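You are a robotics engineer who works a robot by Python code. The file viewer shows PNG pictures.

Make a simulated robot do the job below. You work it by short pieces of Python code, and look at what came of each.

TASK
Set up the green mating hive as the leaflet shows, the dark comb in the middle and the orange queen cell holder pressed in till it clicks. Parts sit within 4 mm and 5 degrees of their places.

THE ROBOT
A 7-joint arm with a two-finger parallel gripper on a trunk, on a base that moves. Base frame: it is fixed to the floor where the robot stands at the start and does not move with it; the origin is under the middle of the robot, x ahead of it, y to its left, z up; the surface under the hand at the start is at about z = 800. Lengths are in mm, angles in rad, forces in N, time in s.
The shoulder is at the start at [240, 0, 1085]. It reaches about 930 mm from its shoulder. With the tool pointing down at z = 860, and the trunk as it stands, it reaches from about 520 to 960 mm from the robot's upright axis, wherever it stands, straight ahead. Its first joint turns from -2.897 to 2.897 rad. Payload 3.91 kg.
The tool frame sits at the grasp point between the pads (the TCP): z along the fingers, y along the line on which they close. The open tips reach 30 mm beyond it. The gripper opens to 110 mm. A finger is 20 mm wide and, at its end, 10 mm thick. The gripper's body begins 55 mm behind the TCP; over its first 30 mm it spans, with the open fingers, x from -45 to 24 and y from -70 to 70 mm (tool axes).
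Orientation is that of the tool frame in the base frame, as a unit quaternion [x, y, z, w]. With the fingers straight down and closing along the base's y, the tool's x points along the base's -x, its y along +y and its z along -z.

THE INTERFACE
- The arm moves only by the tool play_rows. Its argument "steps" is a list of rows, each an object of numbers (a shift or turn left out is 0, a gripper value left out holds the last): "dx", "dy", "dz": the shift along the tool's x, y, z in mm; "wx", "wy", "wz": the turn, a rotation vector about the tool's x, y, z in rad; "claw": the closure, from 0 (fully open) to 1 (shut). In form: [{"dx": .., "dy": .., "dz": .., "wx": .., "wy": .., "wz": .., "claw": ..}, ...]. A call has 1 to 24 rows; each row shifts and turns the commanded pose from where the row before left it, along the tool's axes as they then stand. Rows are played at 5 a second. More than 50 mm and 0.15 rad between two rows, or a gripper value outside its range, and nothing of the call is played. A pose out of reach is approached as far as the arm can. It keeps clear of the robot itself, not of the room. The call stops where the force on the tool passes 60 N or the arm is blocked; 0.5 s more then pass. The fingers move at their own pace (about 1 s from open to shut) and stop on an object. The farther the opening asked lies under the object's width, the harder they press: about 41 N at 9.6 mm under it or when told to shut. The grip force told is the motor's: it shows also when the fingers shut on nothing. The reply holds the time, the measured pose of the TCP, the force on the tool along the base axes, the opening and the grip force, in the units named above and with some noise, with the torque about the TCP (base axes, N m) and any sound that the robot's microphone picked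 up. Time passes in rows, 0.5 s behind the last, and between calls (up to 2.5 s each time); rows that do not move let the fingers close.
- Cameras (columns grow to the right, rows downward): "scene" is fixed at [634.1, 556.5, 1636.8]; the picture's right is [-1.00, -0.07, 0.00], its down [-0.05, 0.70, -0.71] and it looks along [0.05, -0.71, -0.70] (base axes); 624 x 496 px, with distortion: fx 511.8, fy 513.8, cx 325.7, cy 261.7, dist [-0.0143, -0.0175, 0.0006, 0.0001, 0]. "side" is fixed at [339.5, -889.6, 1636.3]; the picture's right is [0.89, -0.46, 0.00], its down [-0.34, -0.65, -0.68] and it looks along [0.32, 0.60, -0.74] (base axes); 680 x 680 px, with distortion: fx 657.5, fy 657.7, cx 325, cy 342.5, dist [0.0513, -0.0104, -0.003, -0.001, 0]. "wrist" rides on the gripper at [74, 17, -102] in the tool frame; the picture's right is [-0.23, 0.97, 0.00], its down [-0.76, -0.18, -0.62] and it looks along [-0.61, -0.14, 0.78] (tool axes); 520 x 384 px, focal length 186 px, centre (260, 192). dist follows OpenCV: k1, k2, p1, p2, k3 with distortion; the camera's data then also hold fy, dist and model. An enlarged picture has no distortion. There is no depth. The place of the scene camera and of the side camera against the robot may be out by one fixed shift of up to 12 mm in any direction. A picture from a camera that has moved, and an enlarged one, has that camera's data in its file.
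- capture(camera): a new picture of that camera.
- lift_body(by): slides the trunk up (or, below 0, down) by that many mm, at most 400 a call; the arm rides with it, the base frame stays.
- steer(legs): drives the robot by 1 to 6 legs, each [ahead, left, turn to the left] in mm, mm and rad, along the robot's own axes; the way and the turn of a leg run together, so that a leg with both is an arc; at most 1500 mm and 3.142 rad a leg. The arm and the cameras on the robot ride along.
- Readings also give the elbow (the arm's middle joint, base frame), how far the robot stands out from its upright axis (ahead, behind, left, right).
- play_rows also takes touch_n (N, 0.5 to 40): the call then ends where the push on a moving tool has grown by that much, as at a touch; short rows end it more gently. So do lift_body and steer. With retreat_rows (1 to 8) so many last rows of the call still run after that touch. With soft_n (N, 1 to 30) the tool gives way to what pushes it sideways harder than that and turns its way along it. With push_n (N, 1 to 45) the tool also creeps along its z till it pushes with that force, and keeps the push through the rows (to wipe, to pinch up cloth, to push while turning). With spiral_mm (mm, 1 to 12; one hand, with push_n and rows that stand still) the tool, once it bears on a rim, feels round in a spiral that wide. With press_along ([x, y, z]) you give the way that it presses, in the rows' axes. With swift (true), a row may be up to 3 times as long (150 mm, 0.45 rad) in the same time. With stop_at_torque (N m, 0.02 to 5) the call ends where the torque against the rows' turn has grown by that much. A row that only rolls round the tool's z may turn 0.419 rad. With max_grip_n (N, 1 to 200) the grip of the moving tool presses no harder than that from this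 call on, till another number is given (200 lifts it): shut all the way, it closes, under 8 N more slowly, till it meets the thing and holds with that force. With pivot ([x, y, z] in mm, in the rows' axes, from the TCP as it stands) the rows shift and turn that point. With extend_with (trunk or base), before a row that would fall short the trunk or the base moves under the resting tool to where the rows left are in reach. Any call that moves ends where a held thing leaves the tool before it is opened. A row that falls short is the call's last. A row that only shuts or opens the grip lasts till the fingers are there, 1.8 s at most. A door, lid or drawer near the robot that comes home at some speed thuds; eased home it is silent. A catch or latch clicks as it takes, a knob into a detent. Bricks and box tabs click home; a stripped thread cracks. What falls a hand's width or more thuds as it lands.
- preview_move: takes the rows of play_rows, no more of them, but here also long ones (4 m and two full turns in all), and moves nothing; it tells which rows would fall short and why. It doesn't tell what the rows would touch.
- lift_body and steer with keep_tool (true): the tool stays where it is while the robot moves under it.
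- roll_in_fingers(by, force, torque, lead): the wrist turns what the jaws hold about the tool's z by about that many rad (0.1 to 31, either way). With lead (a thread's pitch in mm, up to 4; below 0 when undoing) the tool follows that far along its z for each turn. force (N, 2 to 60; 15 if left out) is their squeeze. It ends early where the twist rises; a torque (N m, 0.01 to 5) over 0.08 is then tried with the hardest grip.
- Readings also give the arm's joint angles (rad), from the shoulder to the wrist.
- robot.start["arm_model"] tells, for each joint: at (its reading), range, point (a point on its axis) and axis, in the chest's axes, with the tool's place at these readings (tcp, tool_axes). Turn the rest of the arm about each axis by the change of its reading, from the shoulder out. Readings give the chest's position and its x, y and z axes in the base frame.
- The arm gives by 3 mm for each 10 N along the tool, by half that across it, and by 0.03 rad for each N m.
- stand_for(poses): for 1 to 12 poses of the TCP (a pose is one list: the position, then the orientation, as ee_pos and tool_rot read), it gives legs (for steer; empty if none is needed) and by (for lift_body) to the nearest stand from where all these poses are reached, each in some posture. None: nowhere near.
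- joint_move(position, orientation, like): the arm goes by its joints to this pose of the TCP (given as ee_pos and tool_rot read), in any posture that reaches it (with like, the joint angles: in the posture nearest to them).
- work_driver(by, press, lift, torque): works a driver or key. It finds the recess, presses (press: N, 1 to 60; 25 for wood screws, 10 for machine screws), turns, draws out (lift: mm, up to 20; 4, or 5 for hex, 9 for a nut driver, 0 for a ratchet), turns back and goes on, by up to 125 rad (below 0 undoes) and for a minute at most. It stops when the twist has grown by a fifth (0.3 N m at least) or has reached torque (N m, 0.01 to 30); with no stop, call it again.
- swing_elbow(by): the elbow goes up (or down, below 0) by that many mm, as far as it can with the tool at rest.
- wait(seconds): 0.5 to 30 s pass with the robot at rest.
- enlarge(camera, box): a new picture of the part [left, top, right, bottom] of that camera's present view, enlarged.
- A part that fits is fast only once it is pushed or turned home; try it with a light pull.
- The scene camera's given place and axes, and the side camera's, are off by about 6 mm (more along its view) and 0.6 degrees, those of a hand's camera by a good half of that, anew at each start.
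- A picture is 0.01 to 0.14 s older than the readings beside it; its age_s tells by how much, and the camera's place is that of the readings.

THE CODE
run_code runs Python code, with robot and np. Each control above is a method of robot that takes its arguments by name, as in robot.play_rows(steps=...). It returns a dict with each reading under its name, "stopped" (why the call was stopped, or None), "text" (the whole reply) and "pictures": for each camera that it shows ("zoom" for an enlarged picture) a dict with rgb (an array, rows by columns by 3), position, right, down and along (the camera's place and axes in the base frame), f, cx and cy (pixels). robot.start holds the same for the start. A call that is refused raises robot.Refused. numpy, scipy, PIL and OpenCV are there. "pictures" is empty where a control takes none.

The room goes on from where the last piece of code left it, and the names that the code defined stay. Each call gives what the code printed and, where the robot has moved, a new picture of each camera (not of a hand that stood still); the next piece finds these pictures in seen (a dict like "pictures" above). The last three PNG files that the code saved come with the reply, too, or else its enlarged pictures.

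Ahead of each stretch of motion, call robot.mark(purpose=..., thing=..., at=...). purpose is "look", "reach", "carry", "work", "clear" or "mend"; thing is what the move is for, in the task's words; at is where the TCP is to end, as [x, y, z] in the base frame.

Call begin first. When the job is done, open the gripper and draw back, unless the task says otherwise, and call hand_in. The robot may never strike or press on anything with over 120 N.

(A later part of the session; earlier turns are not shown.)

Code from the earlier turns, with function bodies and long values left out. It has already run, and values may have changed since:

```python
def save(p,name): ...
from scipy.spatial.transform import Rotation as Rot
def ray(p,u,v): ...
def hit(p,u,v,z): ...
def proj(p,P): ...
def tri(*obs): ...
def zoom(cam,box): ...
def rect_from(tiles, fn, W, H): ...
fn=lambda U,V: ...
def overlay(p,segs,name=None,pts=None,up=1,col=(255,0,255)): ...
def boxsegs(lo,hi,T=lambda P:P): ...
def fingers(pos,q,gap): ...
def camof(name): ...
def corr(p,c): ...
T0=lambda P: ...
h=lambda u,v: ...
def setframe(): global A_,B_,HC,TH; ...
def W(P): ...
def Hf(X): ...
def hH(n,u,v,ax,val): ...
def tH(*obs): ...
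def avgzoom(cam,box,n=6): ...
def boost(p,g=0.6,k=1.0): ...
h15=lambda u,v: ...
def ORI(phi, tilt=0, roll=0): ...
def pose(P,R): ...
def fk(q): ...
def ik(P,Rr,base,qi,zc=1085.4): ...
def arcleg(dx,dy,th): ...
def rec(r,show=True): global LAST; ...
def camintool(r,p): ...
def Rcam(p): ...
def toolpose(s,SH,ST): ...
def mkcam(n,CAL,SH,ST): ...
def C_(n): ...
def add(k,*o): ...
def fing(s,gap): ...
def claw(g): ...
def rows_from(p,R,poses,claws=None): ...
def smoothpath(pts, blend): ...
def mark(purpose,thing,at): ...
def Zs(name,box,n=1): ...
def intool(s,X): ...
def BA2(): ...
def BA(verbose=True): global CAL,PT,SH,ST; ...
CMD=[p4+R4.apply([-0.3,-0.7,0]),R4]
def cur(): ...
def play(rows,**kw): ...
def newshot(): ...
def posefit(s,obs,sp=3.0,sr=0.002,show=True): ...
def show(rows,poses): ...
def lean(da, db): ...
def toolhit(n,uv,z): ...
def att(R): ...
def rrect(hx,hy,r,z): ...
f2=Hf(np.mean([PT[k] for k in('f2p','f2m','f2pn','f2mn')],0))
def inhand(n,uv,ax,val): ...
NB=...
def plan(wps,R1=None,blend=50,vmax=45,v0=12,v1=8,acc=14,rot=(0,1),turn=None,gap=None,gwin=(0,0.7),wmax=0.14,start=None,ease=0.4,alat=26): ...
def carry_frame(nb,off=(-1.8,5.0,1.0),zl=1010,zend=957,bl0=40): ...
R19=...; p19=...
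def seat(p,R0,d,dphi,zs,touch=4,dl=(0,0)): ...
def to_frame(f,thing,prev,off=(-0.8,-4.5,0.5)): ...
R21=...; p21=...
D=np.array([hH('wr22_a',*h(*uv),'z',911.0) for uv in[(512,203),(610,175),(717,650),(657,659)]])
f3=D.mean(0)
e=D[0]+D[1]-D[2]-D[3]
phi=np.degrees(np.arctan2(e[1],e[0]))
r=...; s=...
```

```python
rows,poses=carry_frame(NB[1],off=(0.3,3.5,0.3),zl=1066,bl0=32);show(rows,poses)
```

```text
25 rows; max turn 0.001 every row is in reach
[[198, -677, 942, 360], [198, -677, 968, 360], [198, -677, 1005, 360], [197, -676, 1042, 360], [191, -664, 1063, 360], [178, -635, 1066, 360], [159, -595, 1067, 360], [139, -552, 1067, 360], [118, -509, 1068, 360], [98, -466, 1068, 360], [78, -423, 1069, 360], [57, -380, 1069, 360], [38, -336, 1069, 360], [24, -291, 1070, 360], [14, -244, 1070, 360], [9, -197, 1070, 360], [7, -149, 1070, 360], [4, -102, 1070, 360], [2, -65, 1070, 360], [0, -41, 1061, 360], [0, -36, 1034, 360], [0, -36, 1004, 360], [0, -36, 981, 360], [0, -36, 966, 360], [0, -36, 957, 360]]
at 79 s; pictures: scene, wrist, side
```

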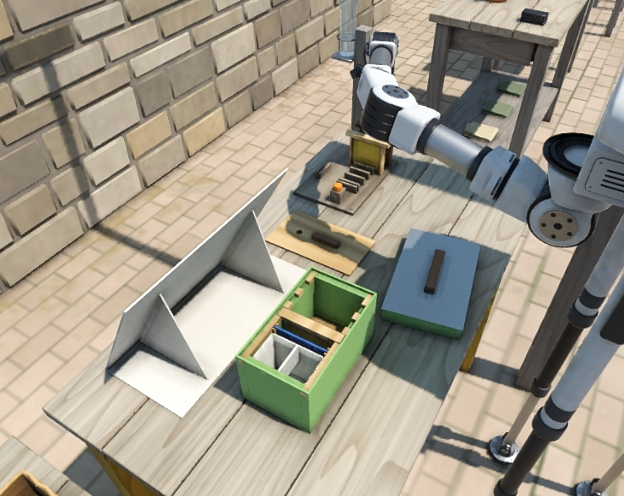

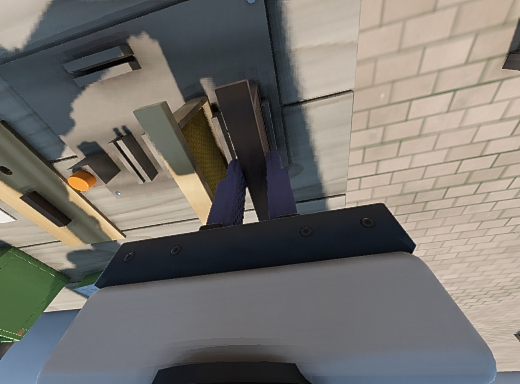

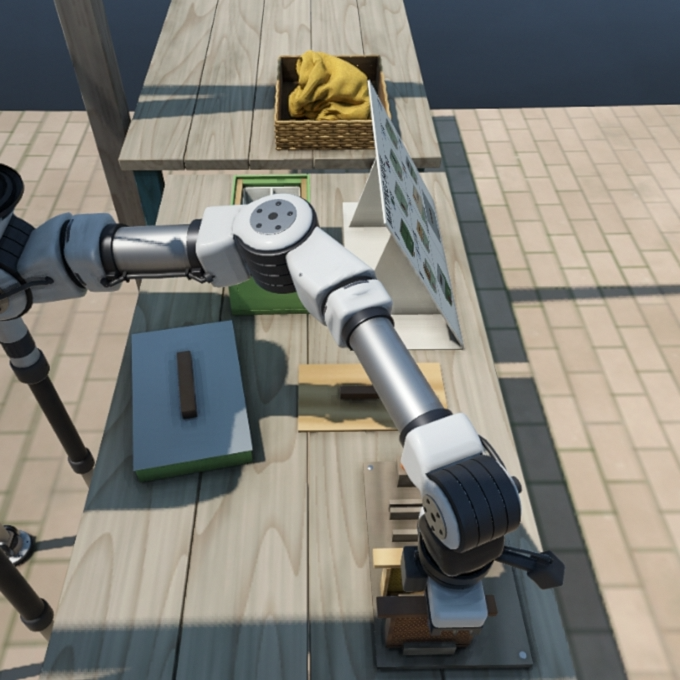

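```python
def carry_frame(nb,off=(0.3,3.3,0.3),zl=1010,zend=957,bl0=40):
    c=Hf(CMD[0]);a=-0.4+off[0];b=nb+off[1]
    return plan([[c[0],c[1],zl],[15,-290,1068],[a,b,1068],[a,b,zend+off[2]]],ORI(360.2),blend=[bl0,90,28],v0=9,v1=6,acc=13,rot=(0.15,0.7),vmax=49.5)
rows,poses=carry_frame(NB[1],off=(0.3,3.5,0.3),zl=1064,bl0=32);show(rows,poses)
assert len(rows)<=24
mark('carry','dark comb frame',[-0.4,NB[1],939])
r=play(rows);s=newshot()
Zs('wr24_a',[120,0,440,240]);overlay(boost(C_('wr24_a'),0.8),[],'a.png',pts=np.array(list(PT.values())),up=2)
Zs('si24_a',[215,170,328,283]);overlay(boost(C_('si24_a'),0.8),[],'b.png',up=1.5)
Zs('sc24_a',[255,270,375,366]);overlay(boost(C_('sc24_a'),0.8),[],'c.png',up=2);
```

```text
24 rows; max turn 0.001 every row is in reach
[[198, -677, 944, 360], [198, -677, 972, 360], [198, -677, 1012, 360], [197, -675, 1046, 360], [189, -658, 1063, 360], [173, -625, 1065, 360], [153, -582, 1065, 360], [132, -538, 1065, 360], [111, -493, 1066, 360], [90, -449, 1066, 360], [69, -404, 1067, 360], [48, -360, 1067, 0], [31, -314, 1068, 0], [18, -266, 1068, 0], [11, -218, 1068, 0], [8, -168, 1068, 0], [5, -119, 1068, 0], [2, -76, 1068, 0], [1, -47, 1064, 0], [0, -36, 1042, 0], [0, -36, 1010, 0], [0, -36, 985, 0], [0, -36, 967, 0], [0, -36, 957, 0]]
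t 84.5 H [  2.3  -38.55 956.7 ] phi 0.02 lean(a,b) deg [ 0.05 -0.22] F(abz) [ 0.04 -0.31 -0.1 ] gap 19.2 grip 26.6 stopped None
  cmd [ -0.1  -36.02 957.3 ]
shot 23 cam-derived [ -0.53 -38.1  957.1 ] ee [  2.3  -38.55 956.7 ] cmd [ -0.1  -36.02 957.3 ] rot vs cmd (deg) [ 0.23 -0.19 -0.15]
at 84 s; pictures: scene, wrist, side, a.png, b.png, c.png
```

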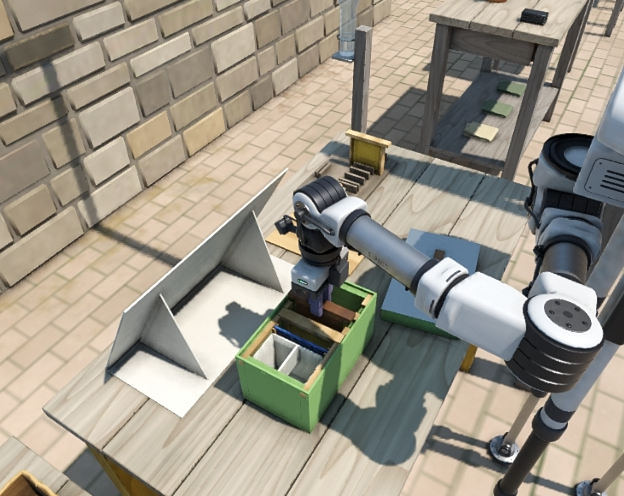

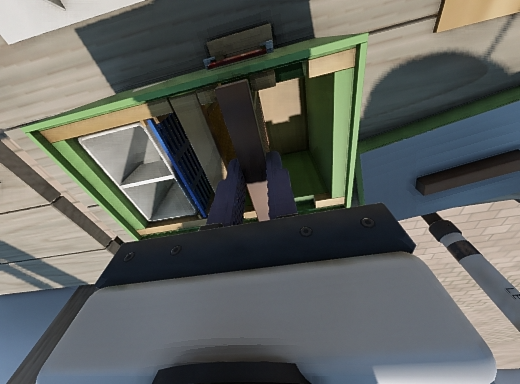

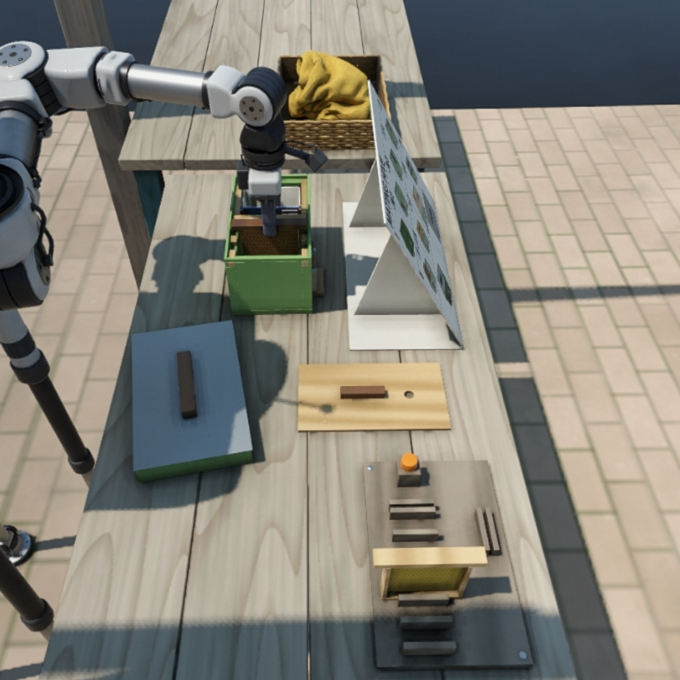

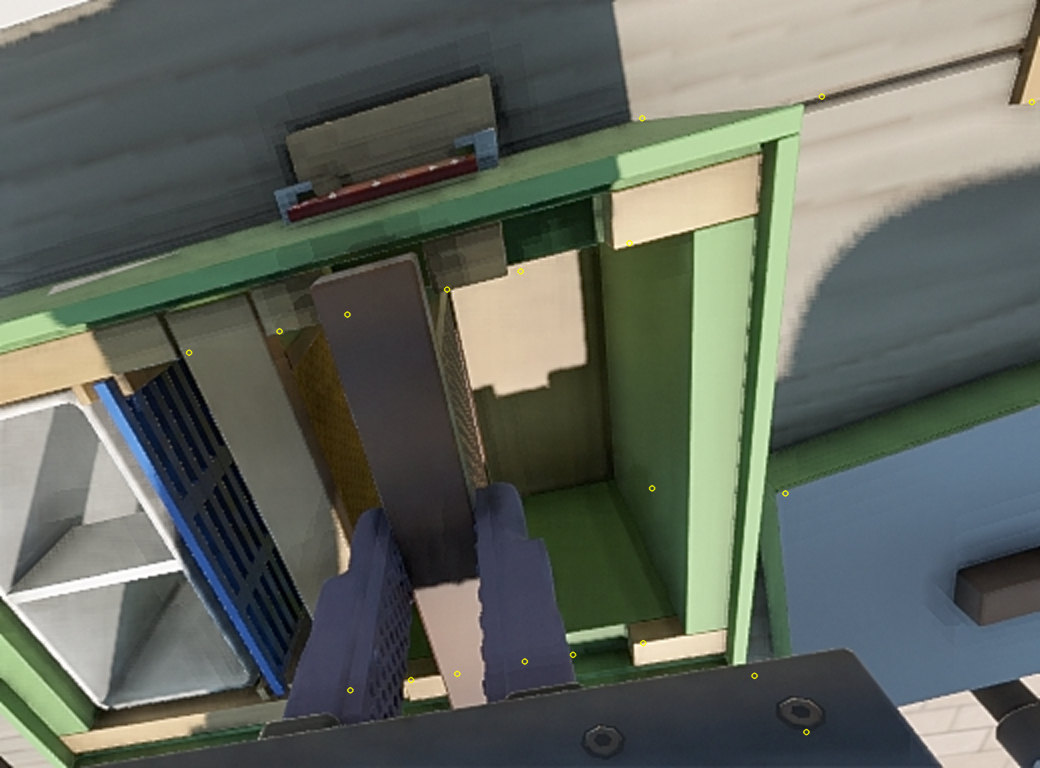

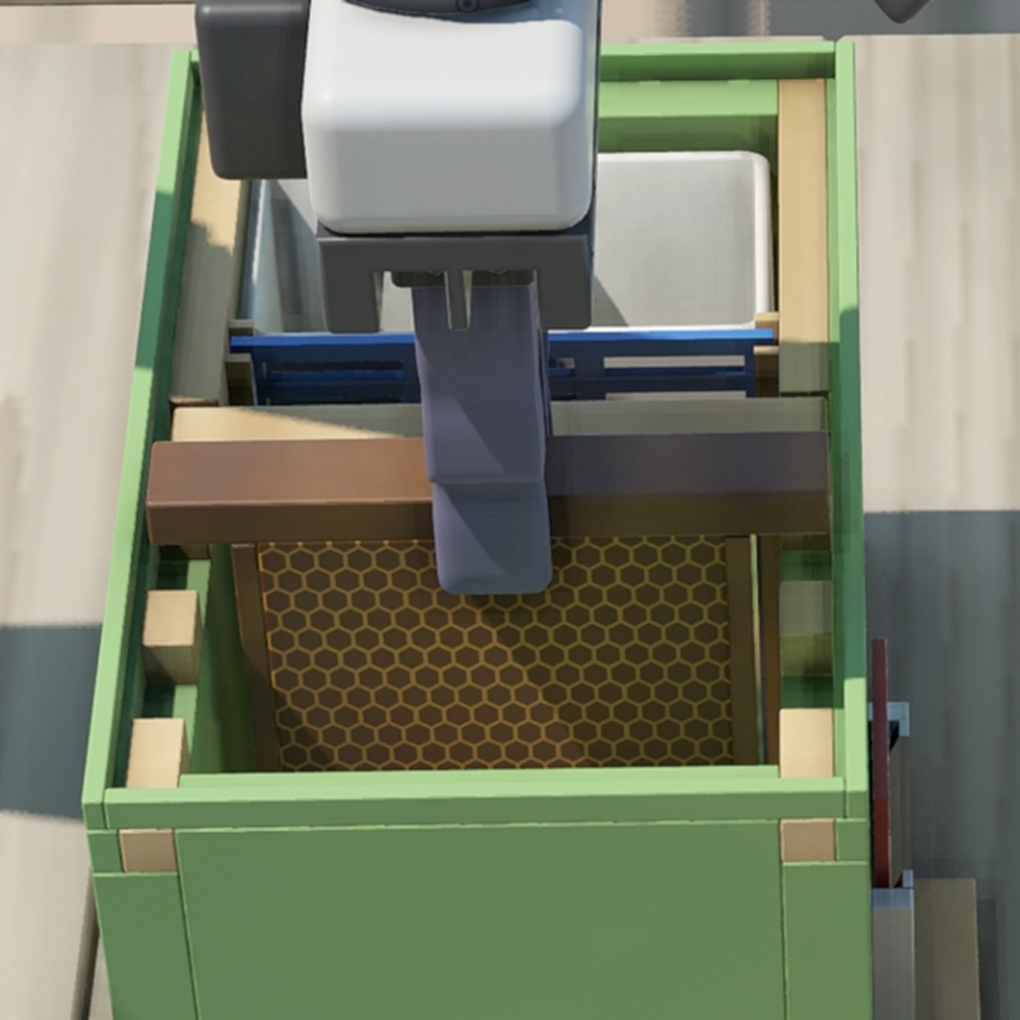

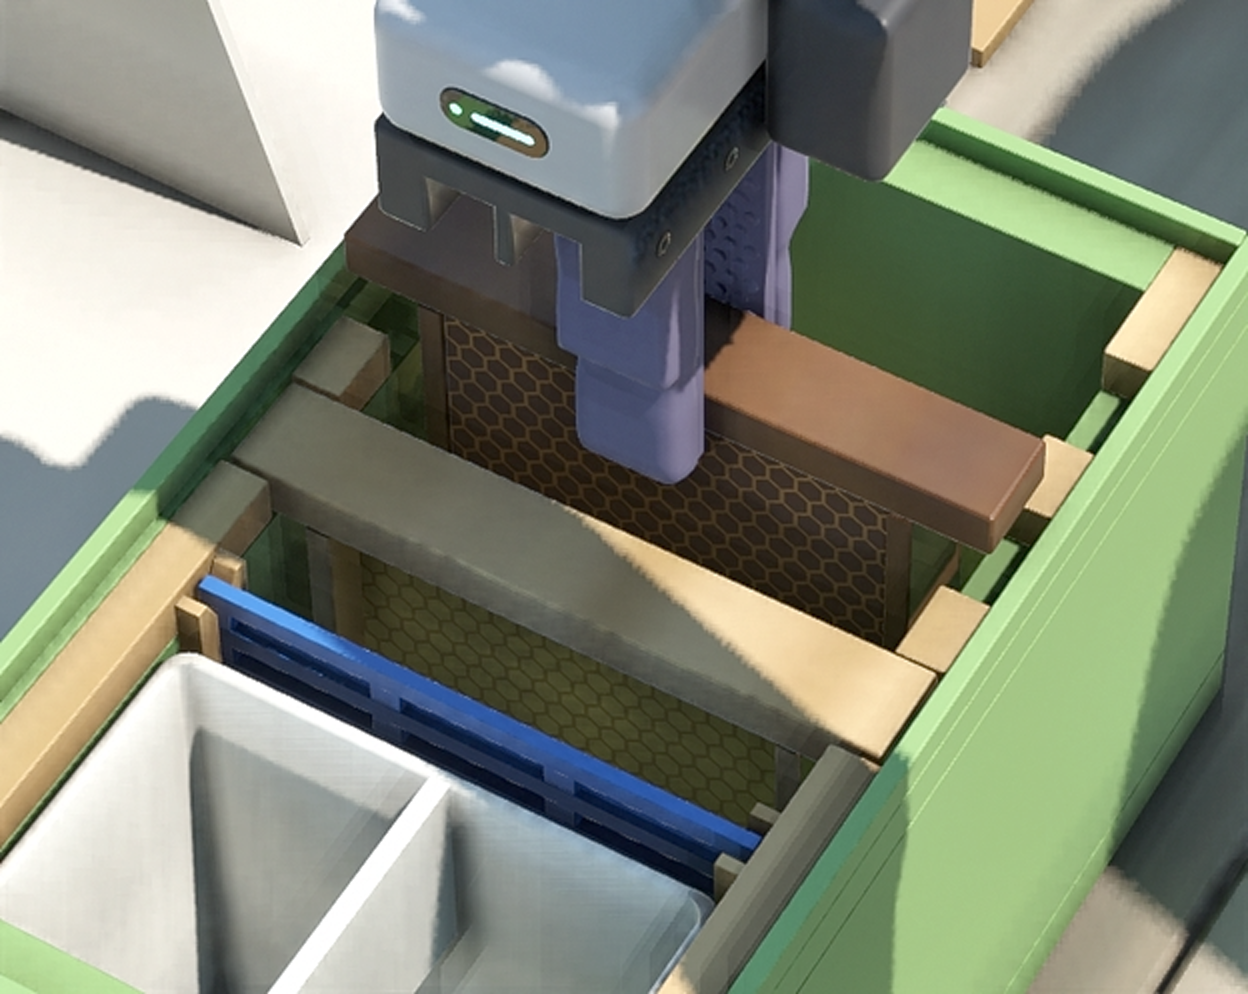

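```python
p23,R23=posefit(23,[('wr24_a',k,h(*uv)) for k,uv in dict(H10=(803,103),k0=(612,249),k1a=(507,275),k3=(178,357),n0=(634,643),k2b=(266,337)).items()])
print(att(R23))
np_,nm_,fp_=tH(('si24_a',*h15(153,442)),('sc24_a',*h(991,519))),tH(('si24_a',*h15(146,503)),('sc24_a',*h(1045,441))),tH(('si24_a',*h15(828,431)),('sc24_a',*h(344,237)));print(np_,nm_,fp_)
fe=[inhand('wr24_a',h(312,286),'z',17.3),inhand('wr24_a',h(418,256),'z',17.3)];FE=[Hf(p23+R23.apply(x)) for x in fe];print(fe,FE)
nb=(np_[0][1]+nm_[0][1])/2;fb_=((fp_[0][1]-9.75)+(FE[0][1]+FE[1][1])/2)/2;ac=(np_[0][0]+nm_[0][0])/4+(fp_[0][0]+(FE[0][0]+FE[1][0])/2)/4
d=(-0.4-ac,NB[1]-(nb+fb_)/2);dphi=-np.degrees((fb_-nb)/127)-0.05;print(nb,fb_,ac,d,dphi)
if max(map(abs,d))<3 and abs(dphi)<1:
    r=seat(p23,R23,d,dphi,(1.5,5,9,13,16,18,20,22));s=newshot()
    Zs('si25_a',[215,170,328,283]);overlay(boost(C_('si25_a'),0.8),[],'b.png',up=1.5)
    Zs('sc25_a',[255,270,375,366]);overlay(boost(C_('sc25_a'),0.8),[],'c.png',up=2);
```

```text
fit tool [  0.92 -40.47 957.14] drot [ 0.    0.03 -0.06] res [-0.4  0.1  1.  -0.5 -0.5  0.5 -0.2 -0.  -0.3  0.8  0.6 -0.6]
phi 359.99 lean a -0.03 b -0.28
(array([-62.81, -31.05, 941.12]), array([0.21, 0.21])) (array([-62.81, -50.07, 941.35]), array([0.16, 0.16])) (array([ 63.78, -30.41, 940.69]), array([0.08, 0.08]))
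[array([62.56, -9.65, 17.3 ]), array([62.89, 10.46, 17.3 ])] [array([ 63.5 , -30.74, 939.93]), array([ 63.82, -50.86, 939.83])]
-40.56088692306144 -40.480327146583164 0.45533812252330463 (np.float64(-0.8553381225233047), np.float64(1.00045690910121)) -0.08634437158049149
t 86.1 H [  1.95 -37.83 946.7 ] phi 0.16 lean(a,b) deg [ 0.05 -0.22] F(abz) [-0.31 -0.04 -0.2 ] gap 19.2 grip 26.4 stopped stopped in row 5: the force on the tool changed by as much as was asked; the commanded pose now lies on the row's line, as far along as the tool got
clock: 86.1
ee_pos: [683.5, -36.6, 946.7]
tool_rot: [0.975, -0.224, 0.0, -0.002]
ft_force: [-0.3, 0.1, -0.2]
torque: [-0.04, 0.0, -0.02]
finger_gap: 19.2
finger_force: 26.4
joint angles: [-1.784, 1.719, 1.482, 2.07, 1.401, 1.578, -0.307]
elbow: [400.7, 189.3, 1144.0]
joints allow a turn about the tool's z of: [3.316, -2.618]
trunk travel left (down, up): [-601.0, 81.0]
robot x, y, heading: [62.1, -36.5, -0.468]
stands out: [655.0, 340.0, 420.0, 340.0]
chest position: [185.0, -103.0, 1085.2]
chest axes: [[0.8925, -0.451, -0.0001], [0.451, 0.8925, -0.0001], [0.0001, 0.0, 1.0]]
stopped in row 5: the force on the tool changed by as much as was asked; the commanded pose now lies on the row's line, as far along as the tool got
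  cmd [  1.95 -37.83 946.7 ]
shot 24 cam-derived [ -0.39 -37.55 945.84] ee [  1.95 -37.83 946.7 ] cmd [  0.07 -39.47 946.7 ] rot vs cmd (deg) [-0.1  -0.02  0.15]
at 86 s; pictures: scene, wrist, side, b.png, c.png
```

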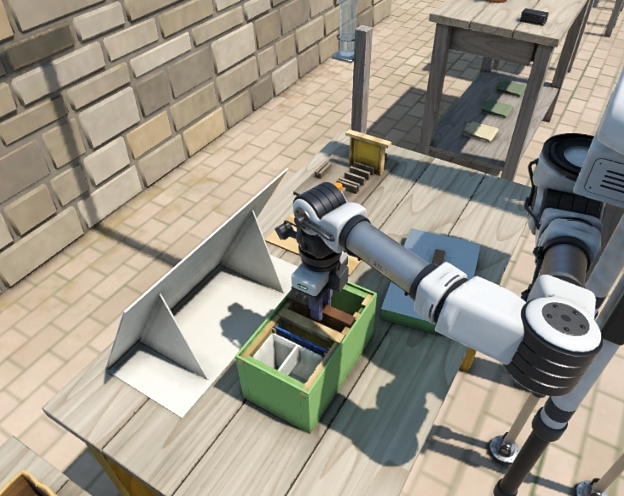

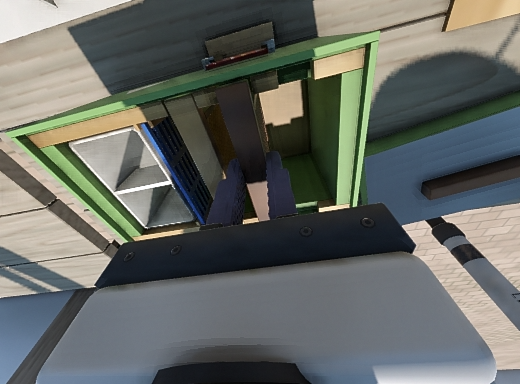

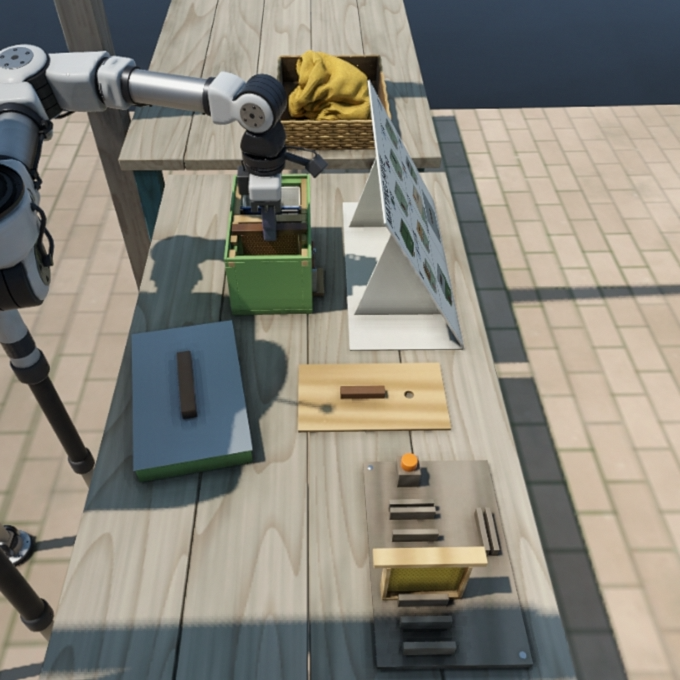

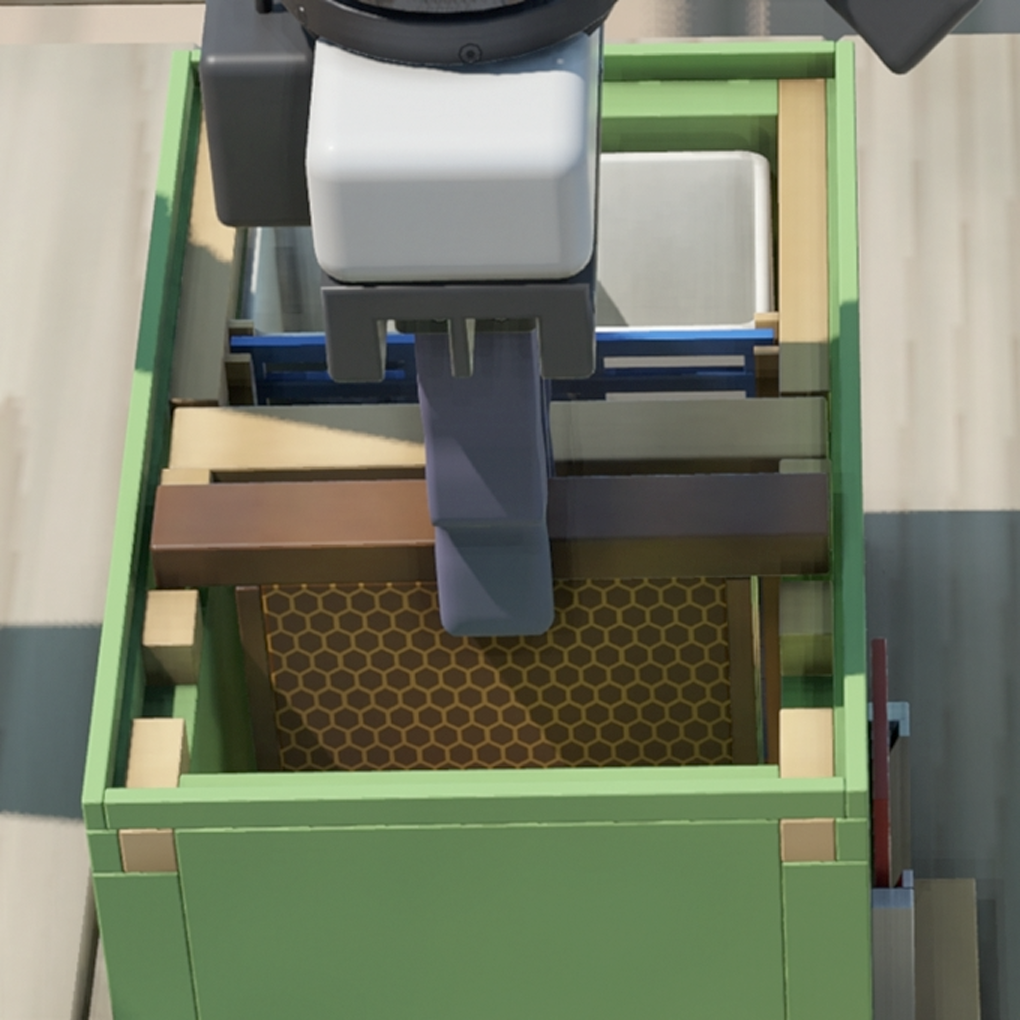

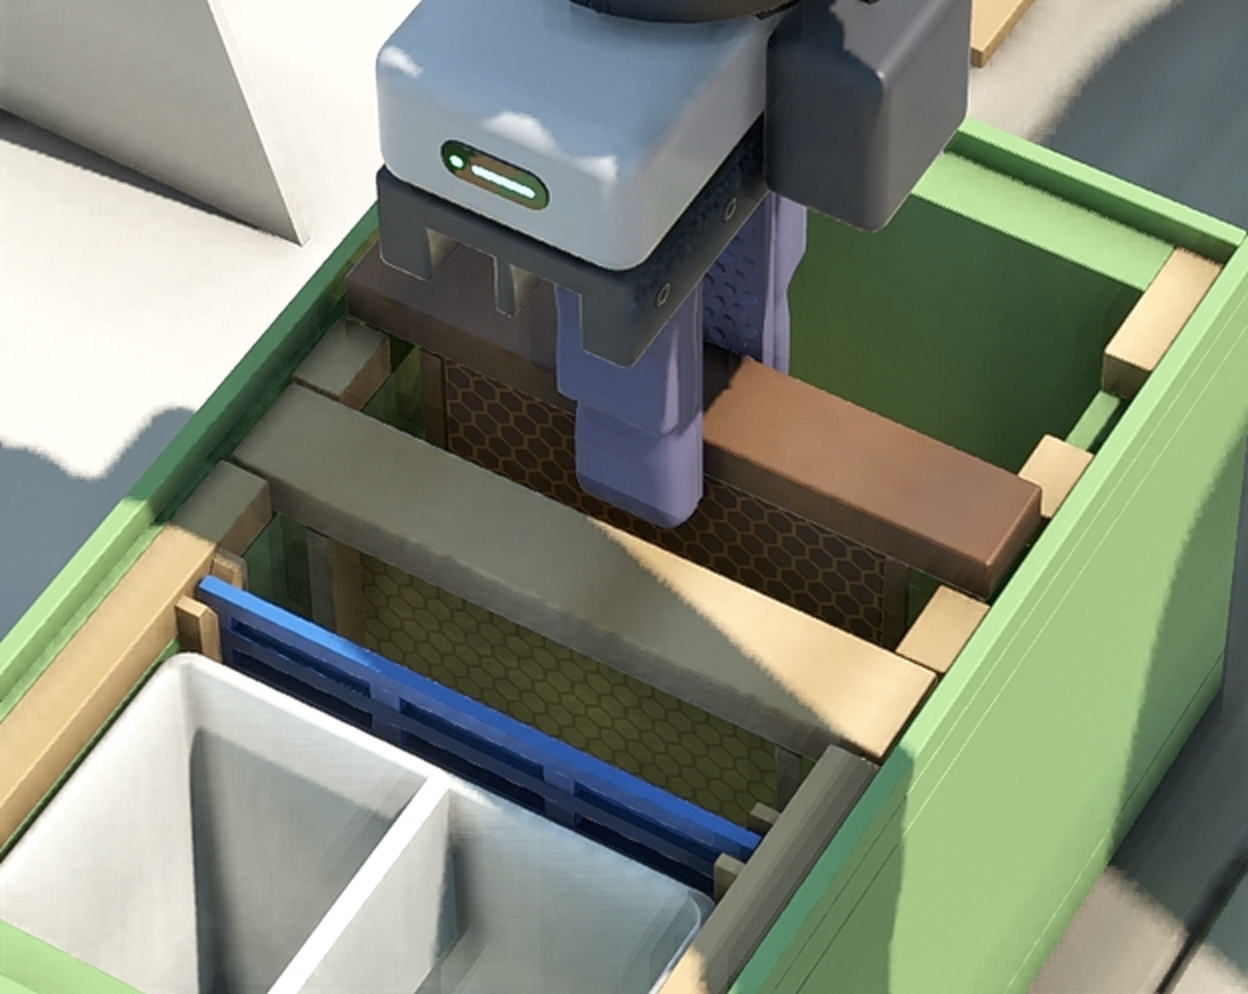

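```python
Zs('wr25_a',[185,50,295,131],3);overlay(boost(C_('wr25_a'),0.6,1.3),[],'a.png',up=2)
Zs('wr25_b',[120,0,440,240]);overlay(boost(C_('wr25_b'),0.8),[],'b.png',up=2)
Zs('sc25_b',[325,305,375,345],4);overlay(boost(C_('sc25_b'),0.8),[],'c.png',up=1.5)
print(tH(('si25_a',*h15(157,485)),('sc25_a',*h(988,568))),tH(('si25_a',*h15(151,547)),('sc25_a',*h(1040,487))),tH(('si25_a',*h15(828,473)),('sc25_a',*h(345,285))))
```

```text
(array([-63.34, -29.7 , 930.12]), array([0.15, 0.15])) (array([-62.99, -49.08, 930.45]), array([0.24, 0.24])) (array([ 63.46, -29.01, 929.84]), array([0.21, 0.21]))
at 86 s; pictures: a.png, b.png, c.png
```

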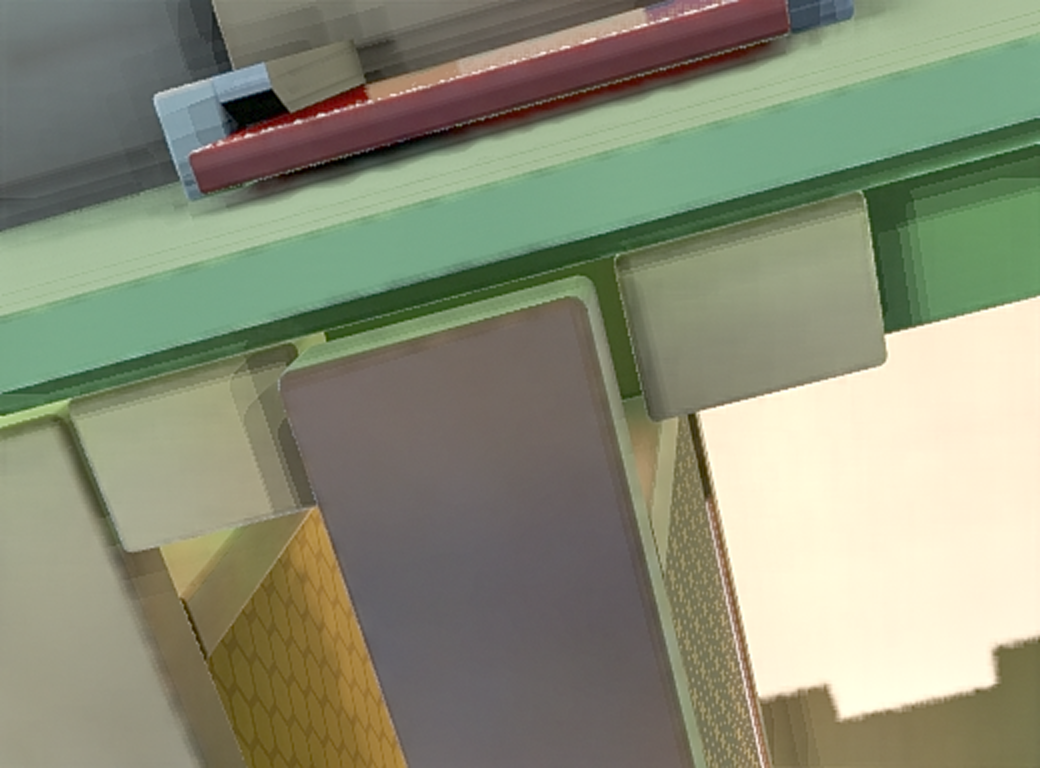

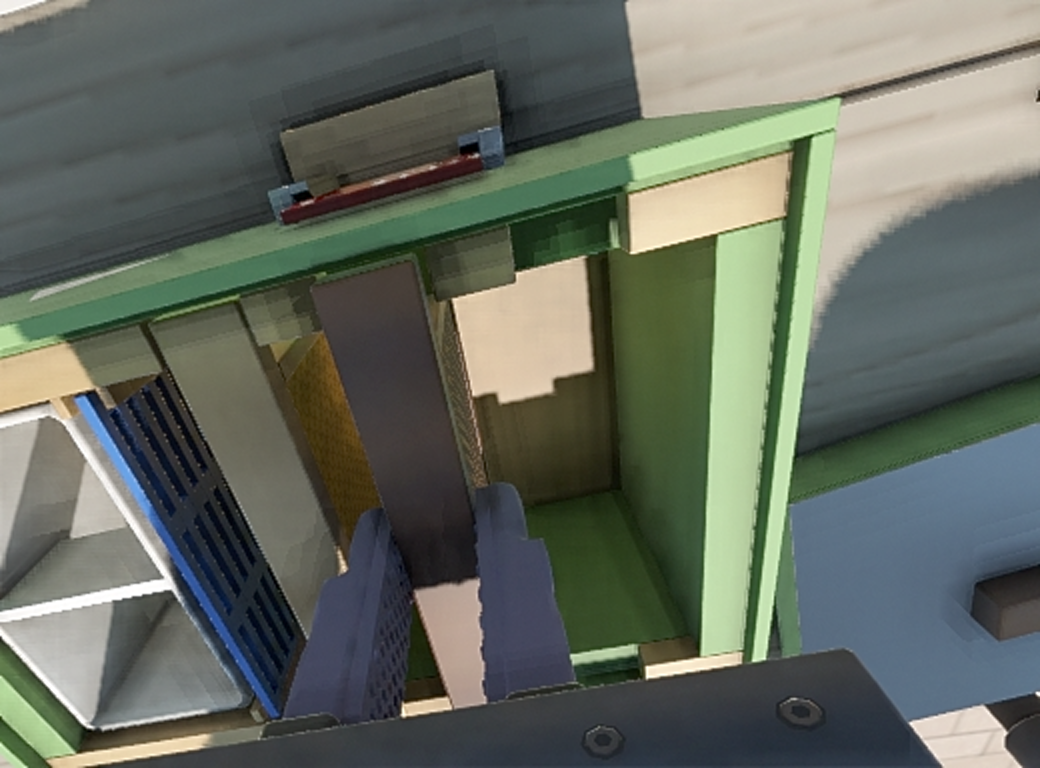

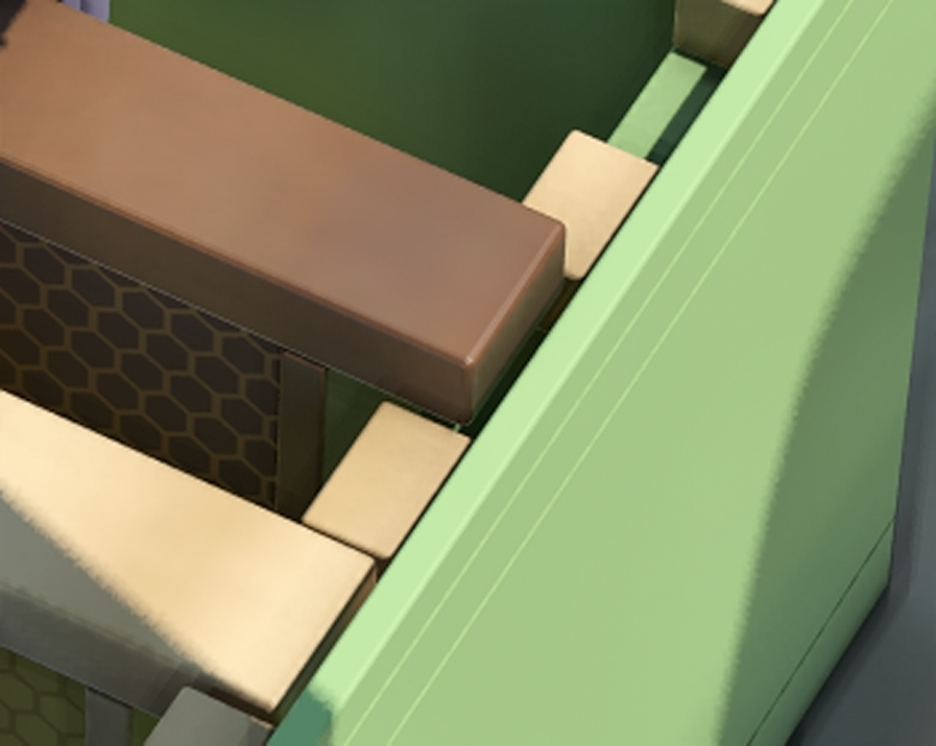

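```python
r=seat(CMD[0],CMD[1],(-0.4,-0.7),-0.25,(-0.6,1.5,4,7,9,11,13));s=newshot()
Zs('si26_a',[215,170,328,283]);overlay(boost(C_('si26_a'),0.8),[],'b.png',up=1.5)
Zs('wr26_a',[185,50,295,131],3);overlay(boost(C_('wr26_a'),0.6,1.3),[],'a.png',up=2);
```

```text
t 88.2 H [  1.41 -37.65 936.4 ] phi 359.55 lean(a,b) deg [ 0.05 -0.22] F(abz) [0.5  0.35 0.3 ] gap 19.2 grip 26.3 stopped stopped in row 7: the force on the tool changed by as much as was asked; the commanded pose now lies on the row's line, as far along as the tool got
clock: 88.2
ee_pos: [683.1, -36.2, 936.4]
tool_rot: [0.973, -0.229, 0.0, -0.002]
ft_force: [0.6, 0.1, 0.3]
torque: [0.05, 0.03, 0.01]
finger_gap: 19.2
finger_force: 26.3
joint angles: [-1.782, 1.709, 1.501, 2.077, 1.421, 1.566, -0.304]
elbow: [397.5, 185.8, 1138.6]
joints allow a turn about the tool's z of: [3.316, -2.618]
trunk travel left (down, up): [-601.0, 81.0]
robot x, y, heading: [62.1, -36.5, -0.468]
stands out: [654.0, 340.0, 420.0, 340.0]
chest position: [184.9, -103.0, 1085.2]
chest axes: [[0.8925, -0.451, 0.0], [0.451, 0.8925, 0.0], [0.0, 0.0, 1.0]]
stopped in row 7: the force on the tool changed by as much as was asked; the commanded pose now lies on the row's line, as far along as the tool got
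  cmd [  1.41 -37.65 936.4 ]
shot 25 cam-derived [ -0.88 -37.93 936.5 ] ee [  1.41 -37.65 936.4 ] cmd [ -0.33 -40.17 936.4 ] rot vs cmd (deg) [-0.04  0.09 -0.05]
at 88 s; pictures: scene, wrist, side, b.png, a.png
```

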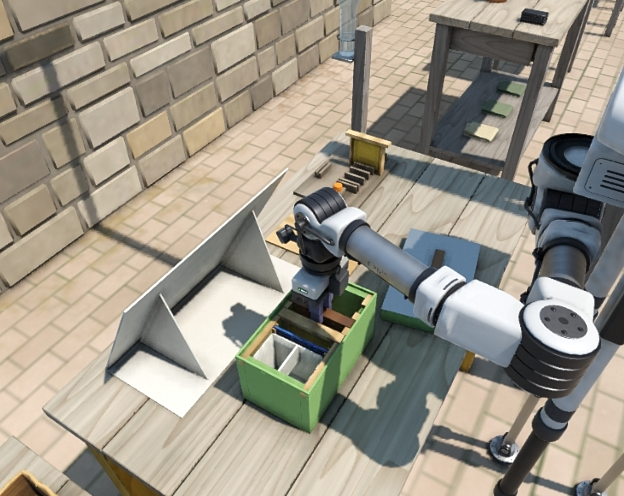

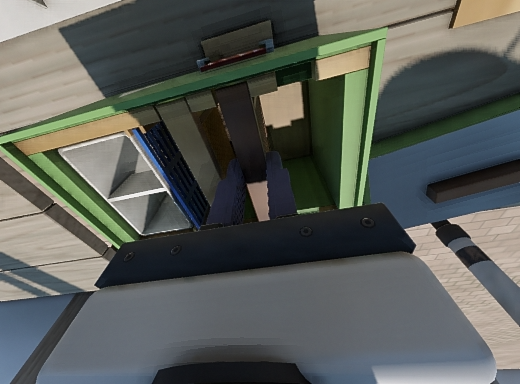

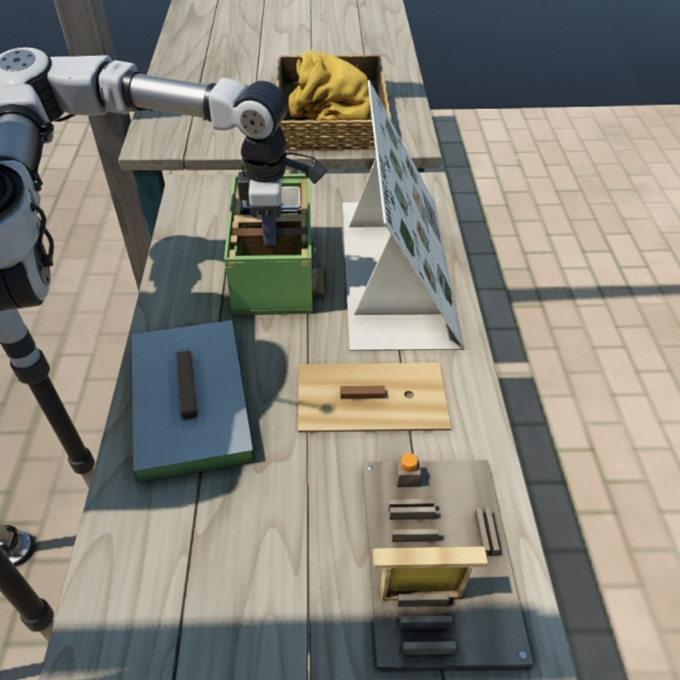

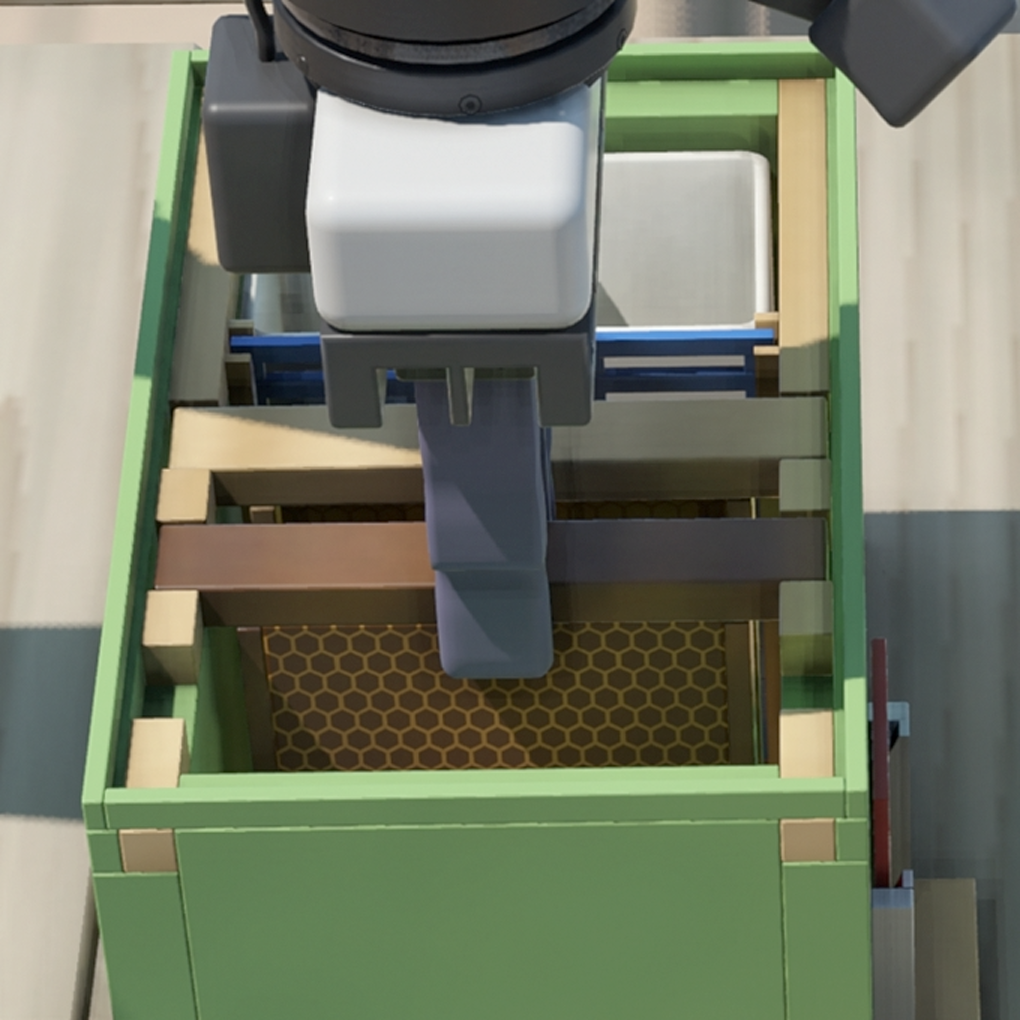

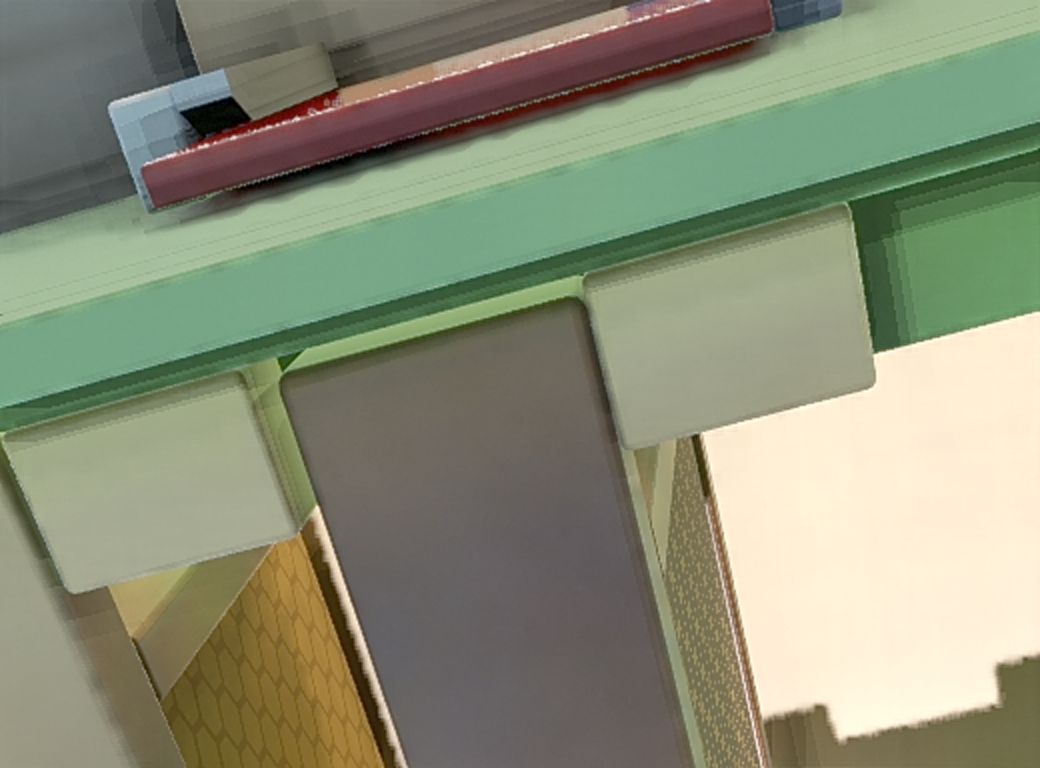

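```python
r=to_frame(f2,'second pale comb frame','dark comb frame',off=(0.8,-4.0,-0.5));s=newshot()
Zs('wr27_a',[90,20,390,240]);overlay(C_('wr27_a'),fing(s,r['finger_gap']),'a.png',pts=np.array([PT[k] for k in('f2p','f2m','f2pn','f2mn','org','screw','C00')]),up=2);
```

```text
t 88.9 H [  1.32 -37.69 936.4 ] phi 359.55 lean(a,b) deg [ 0.05 -0.22] F(abz) [-0.32 -0.94  0.9 ] gap 28.1 grip 0.0 stopped None
  cmd [ -0.33 -40.17 936.4 ]
19 every row is in reach
t 93.2 H [ 199.42 -625.04  950.5 ] phi 359.44 lean(a,b) deg [-0.19  0.31] F(abz) [0.09 0.49 0.7 ] gap 32.2 grip 0.0 stopped None
  cmd [ 198.29 -626.69  949.62]
shot 26 cam-derived [ 198.1  -624.94  950.82] ee [ 199.42 -625.04  950.5 ] cmd [ 198.29 -626.69  949.62] rot vs cmd (deg) [-0.27 -0.05 -0.06]
at 93 s; pictures: scene, wrist, side, a.png
```

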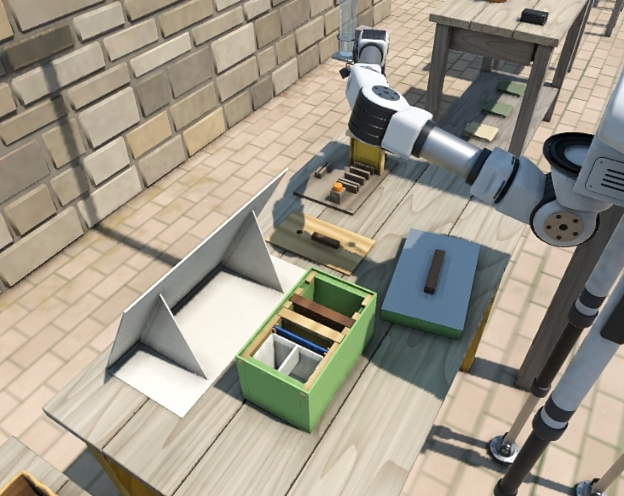

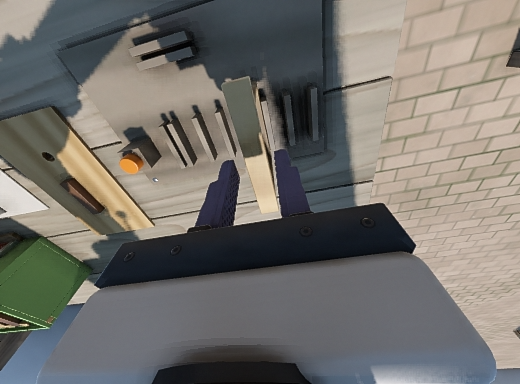

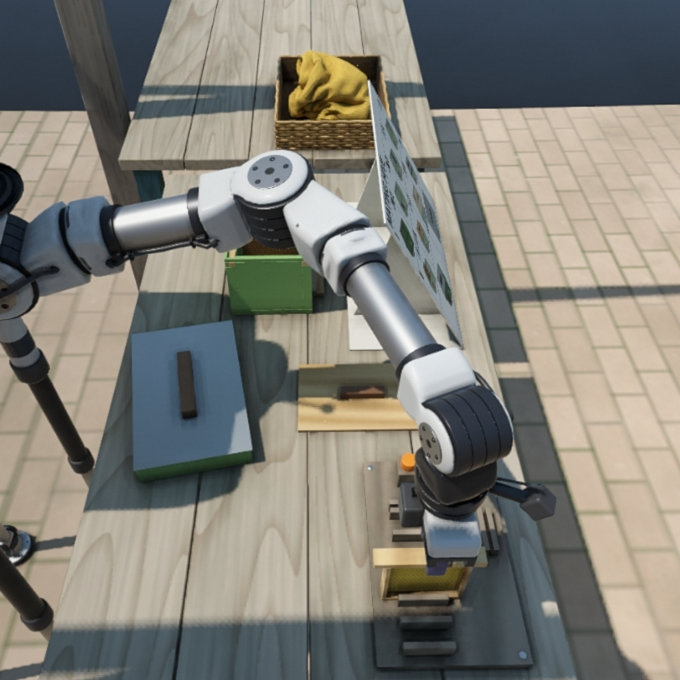

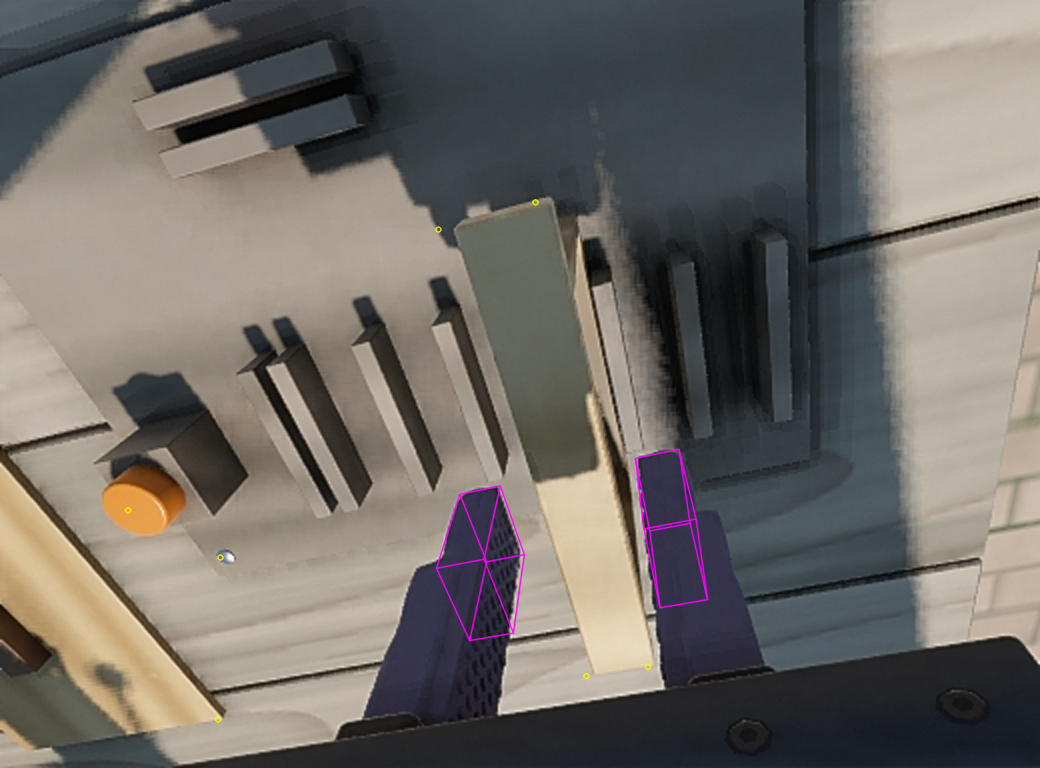

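```python
p26,R26=posefit(26,[('wr27_a',k,h(*uv)) for k,uv in dict(f2p=(455,231),f2m=(553,203),f2pn=(594,675),f2mn=(653,666),org=(138,507),screw=(226,557),C00=(222,718)).items()])
D=np.array([hH('wr27_a',*h(*uv),'z',911.1) for uv in[(455,231),(553,203),(653,666),(594,675)]]);print(D,att(R26))
f=D.mean(0);e=D[0]+D[1]-D[2]-D[3];phi=np.degrees(np.arctan2(e[1],e[0]));print(f,phi)
assert abs(phi)<1.5 and np.linalg.norm(f[:2]-f2[:2])<2
CMD[0]=p26.copy();CMD[1]=R26
T=f+[0,0,17.3]
rows,poses=plan([T+[0,0,15],T],ORI(360+phi),blend=6,v0=6,v1=4,acc=6,rot=(0,0.6))
r=play(rows+[dict(claw=1.0),{},{}],max_grip_n=30)
assert 18<r['finger_gap']<21
rows,poses=carry_frame(NB[0],off=(-0.3,3.8,0.3));show(rows,poses)
assert len(rows)<=24
mark('carry','second pale comb frame',[-0.4,NB[0],939])
r=play(rows);s=newshot()
Zs('wr28_a',[60,0,380,240]);overlay(boost(C_('wr28_a'),0.8),[],'a.png',pts=np.array(list(PT.values())),up=2)
Zs('si28_a',[215,170,328,283]);overlay(boost(C_('si28_a'),0.9),[],'b.png',up=1.5)
Zs('sc28_a',[270,255,390,351]);overlay(boost(C_('sc28_a'),0.9),[],'c.png',up=2);
```

```text
fit tool [ 199.68 -622.82  951.19] drot [-0.   -0.04  0.17] res [-0.2 -0.3 -0.7  0.4  0.3 -0.1  1.5 -0.2 -0.5  0.8  0.3 -0.5  0.1 -0.1]
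[[ 260.78 -612.82  911.1 ]
 [ 261.05 -632.97  911.1 ]
 [ 133.76 -631.49  911.1 ]
 [ 134.08 -612.63  911.1 ]] phi 359.82 lean a -0.20 b 0.21
[ 197.42 -622.48  911.1 ] -0.3755157652833068
t 96.0 H [ 197.41 -624.8   928.2 ] phi 359.57 lean(a,b) deg [ 0.27 -0.17] F(abz) [ 0.13 -0.05 -0.8 ] gap 19.1 grip 24.4 stopped None
  cmd [ 197.42 -622.48  928.4 ]
21 rows; max turn 0.001 every row is in reach
[[197, -622, 943, 360], [197, -622, 971, 360], [193, -614, 1001, 360], [179, -588, 1016, 360], [157, -549, 1023, 360], [134, -507, 1030, 360], [111, -465, 1037, 360], [88, -423, 1045, 360], [65, -381, 1052, 360], [43, -339, 1059, 0], [26, -294, 1064, 0], [14, -247, 1067, 0], [8, -199, 1068, 0], [5, -151, 1068, 0], [2, -110, 1068, 0], [0, -83, 1063, 0], [-1, -73, 1040, 0], [-1, -73, 1008, 0], [-1, -73, 984, 0], [-1, -73, 967, 0], [-1, -73, 957, 0]]
t 100.6 H [  0.34 -76.01 956.6 ] phi 0.13 lean(a,b) deg [ 0.16 -0.2 ] F(abz) [0.5  0.35 0.3 ] gap 19.1 grip 24.5 stopped None
  cmd [ -0.7  -73.37 957.3 ]
shot 27 cam-derived [ -1.83 -75.23 957.67] ee [  0.34 -76.01 956.6 ] cmd [ -0.7  -73.37 957.3 ] rot vs cmd (deg) [ 0.18  0.02 -0.05]
at 101 s; pictures: scene, wrist, side, a.png, b.png, c.png
```

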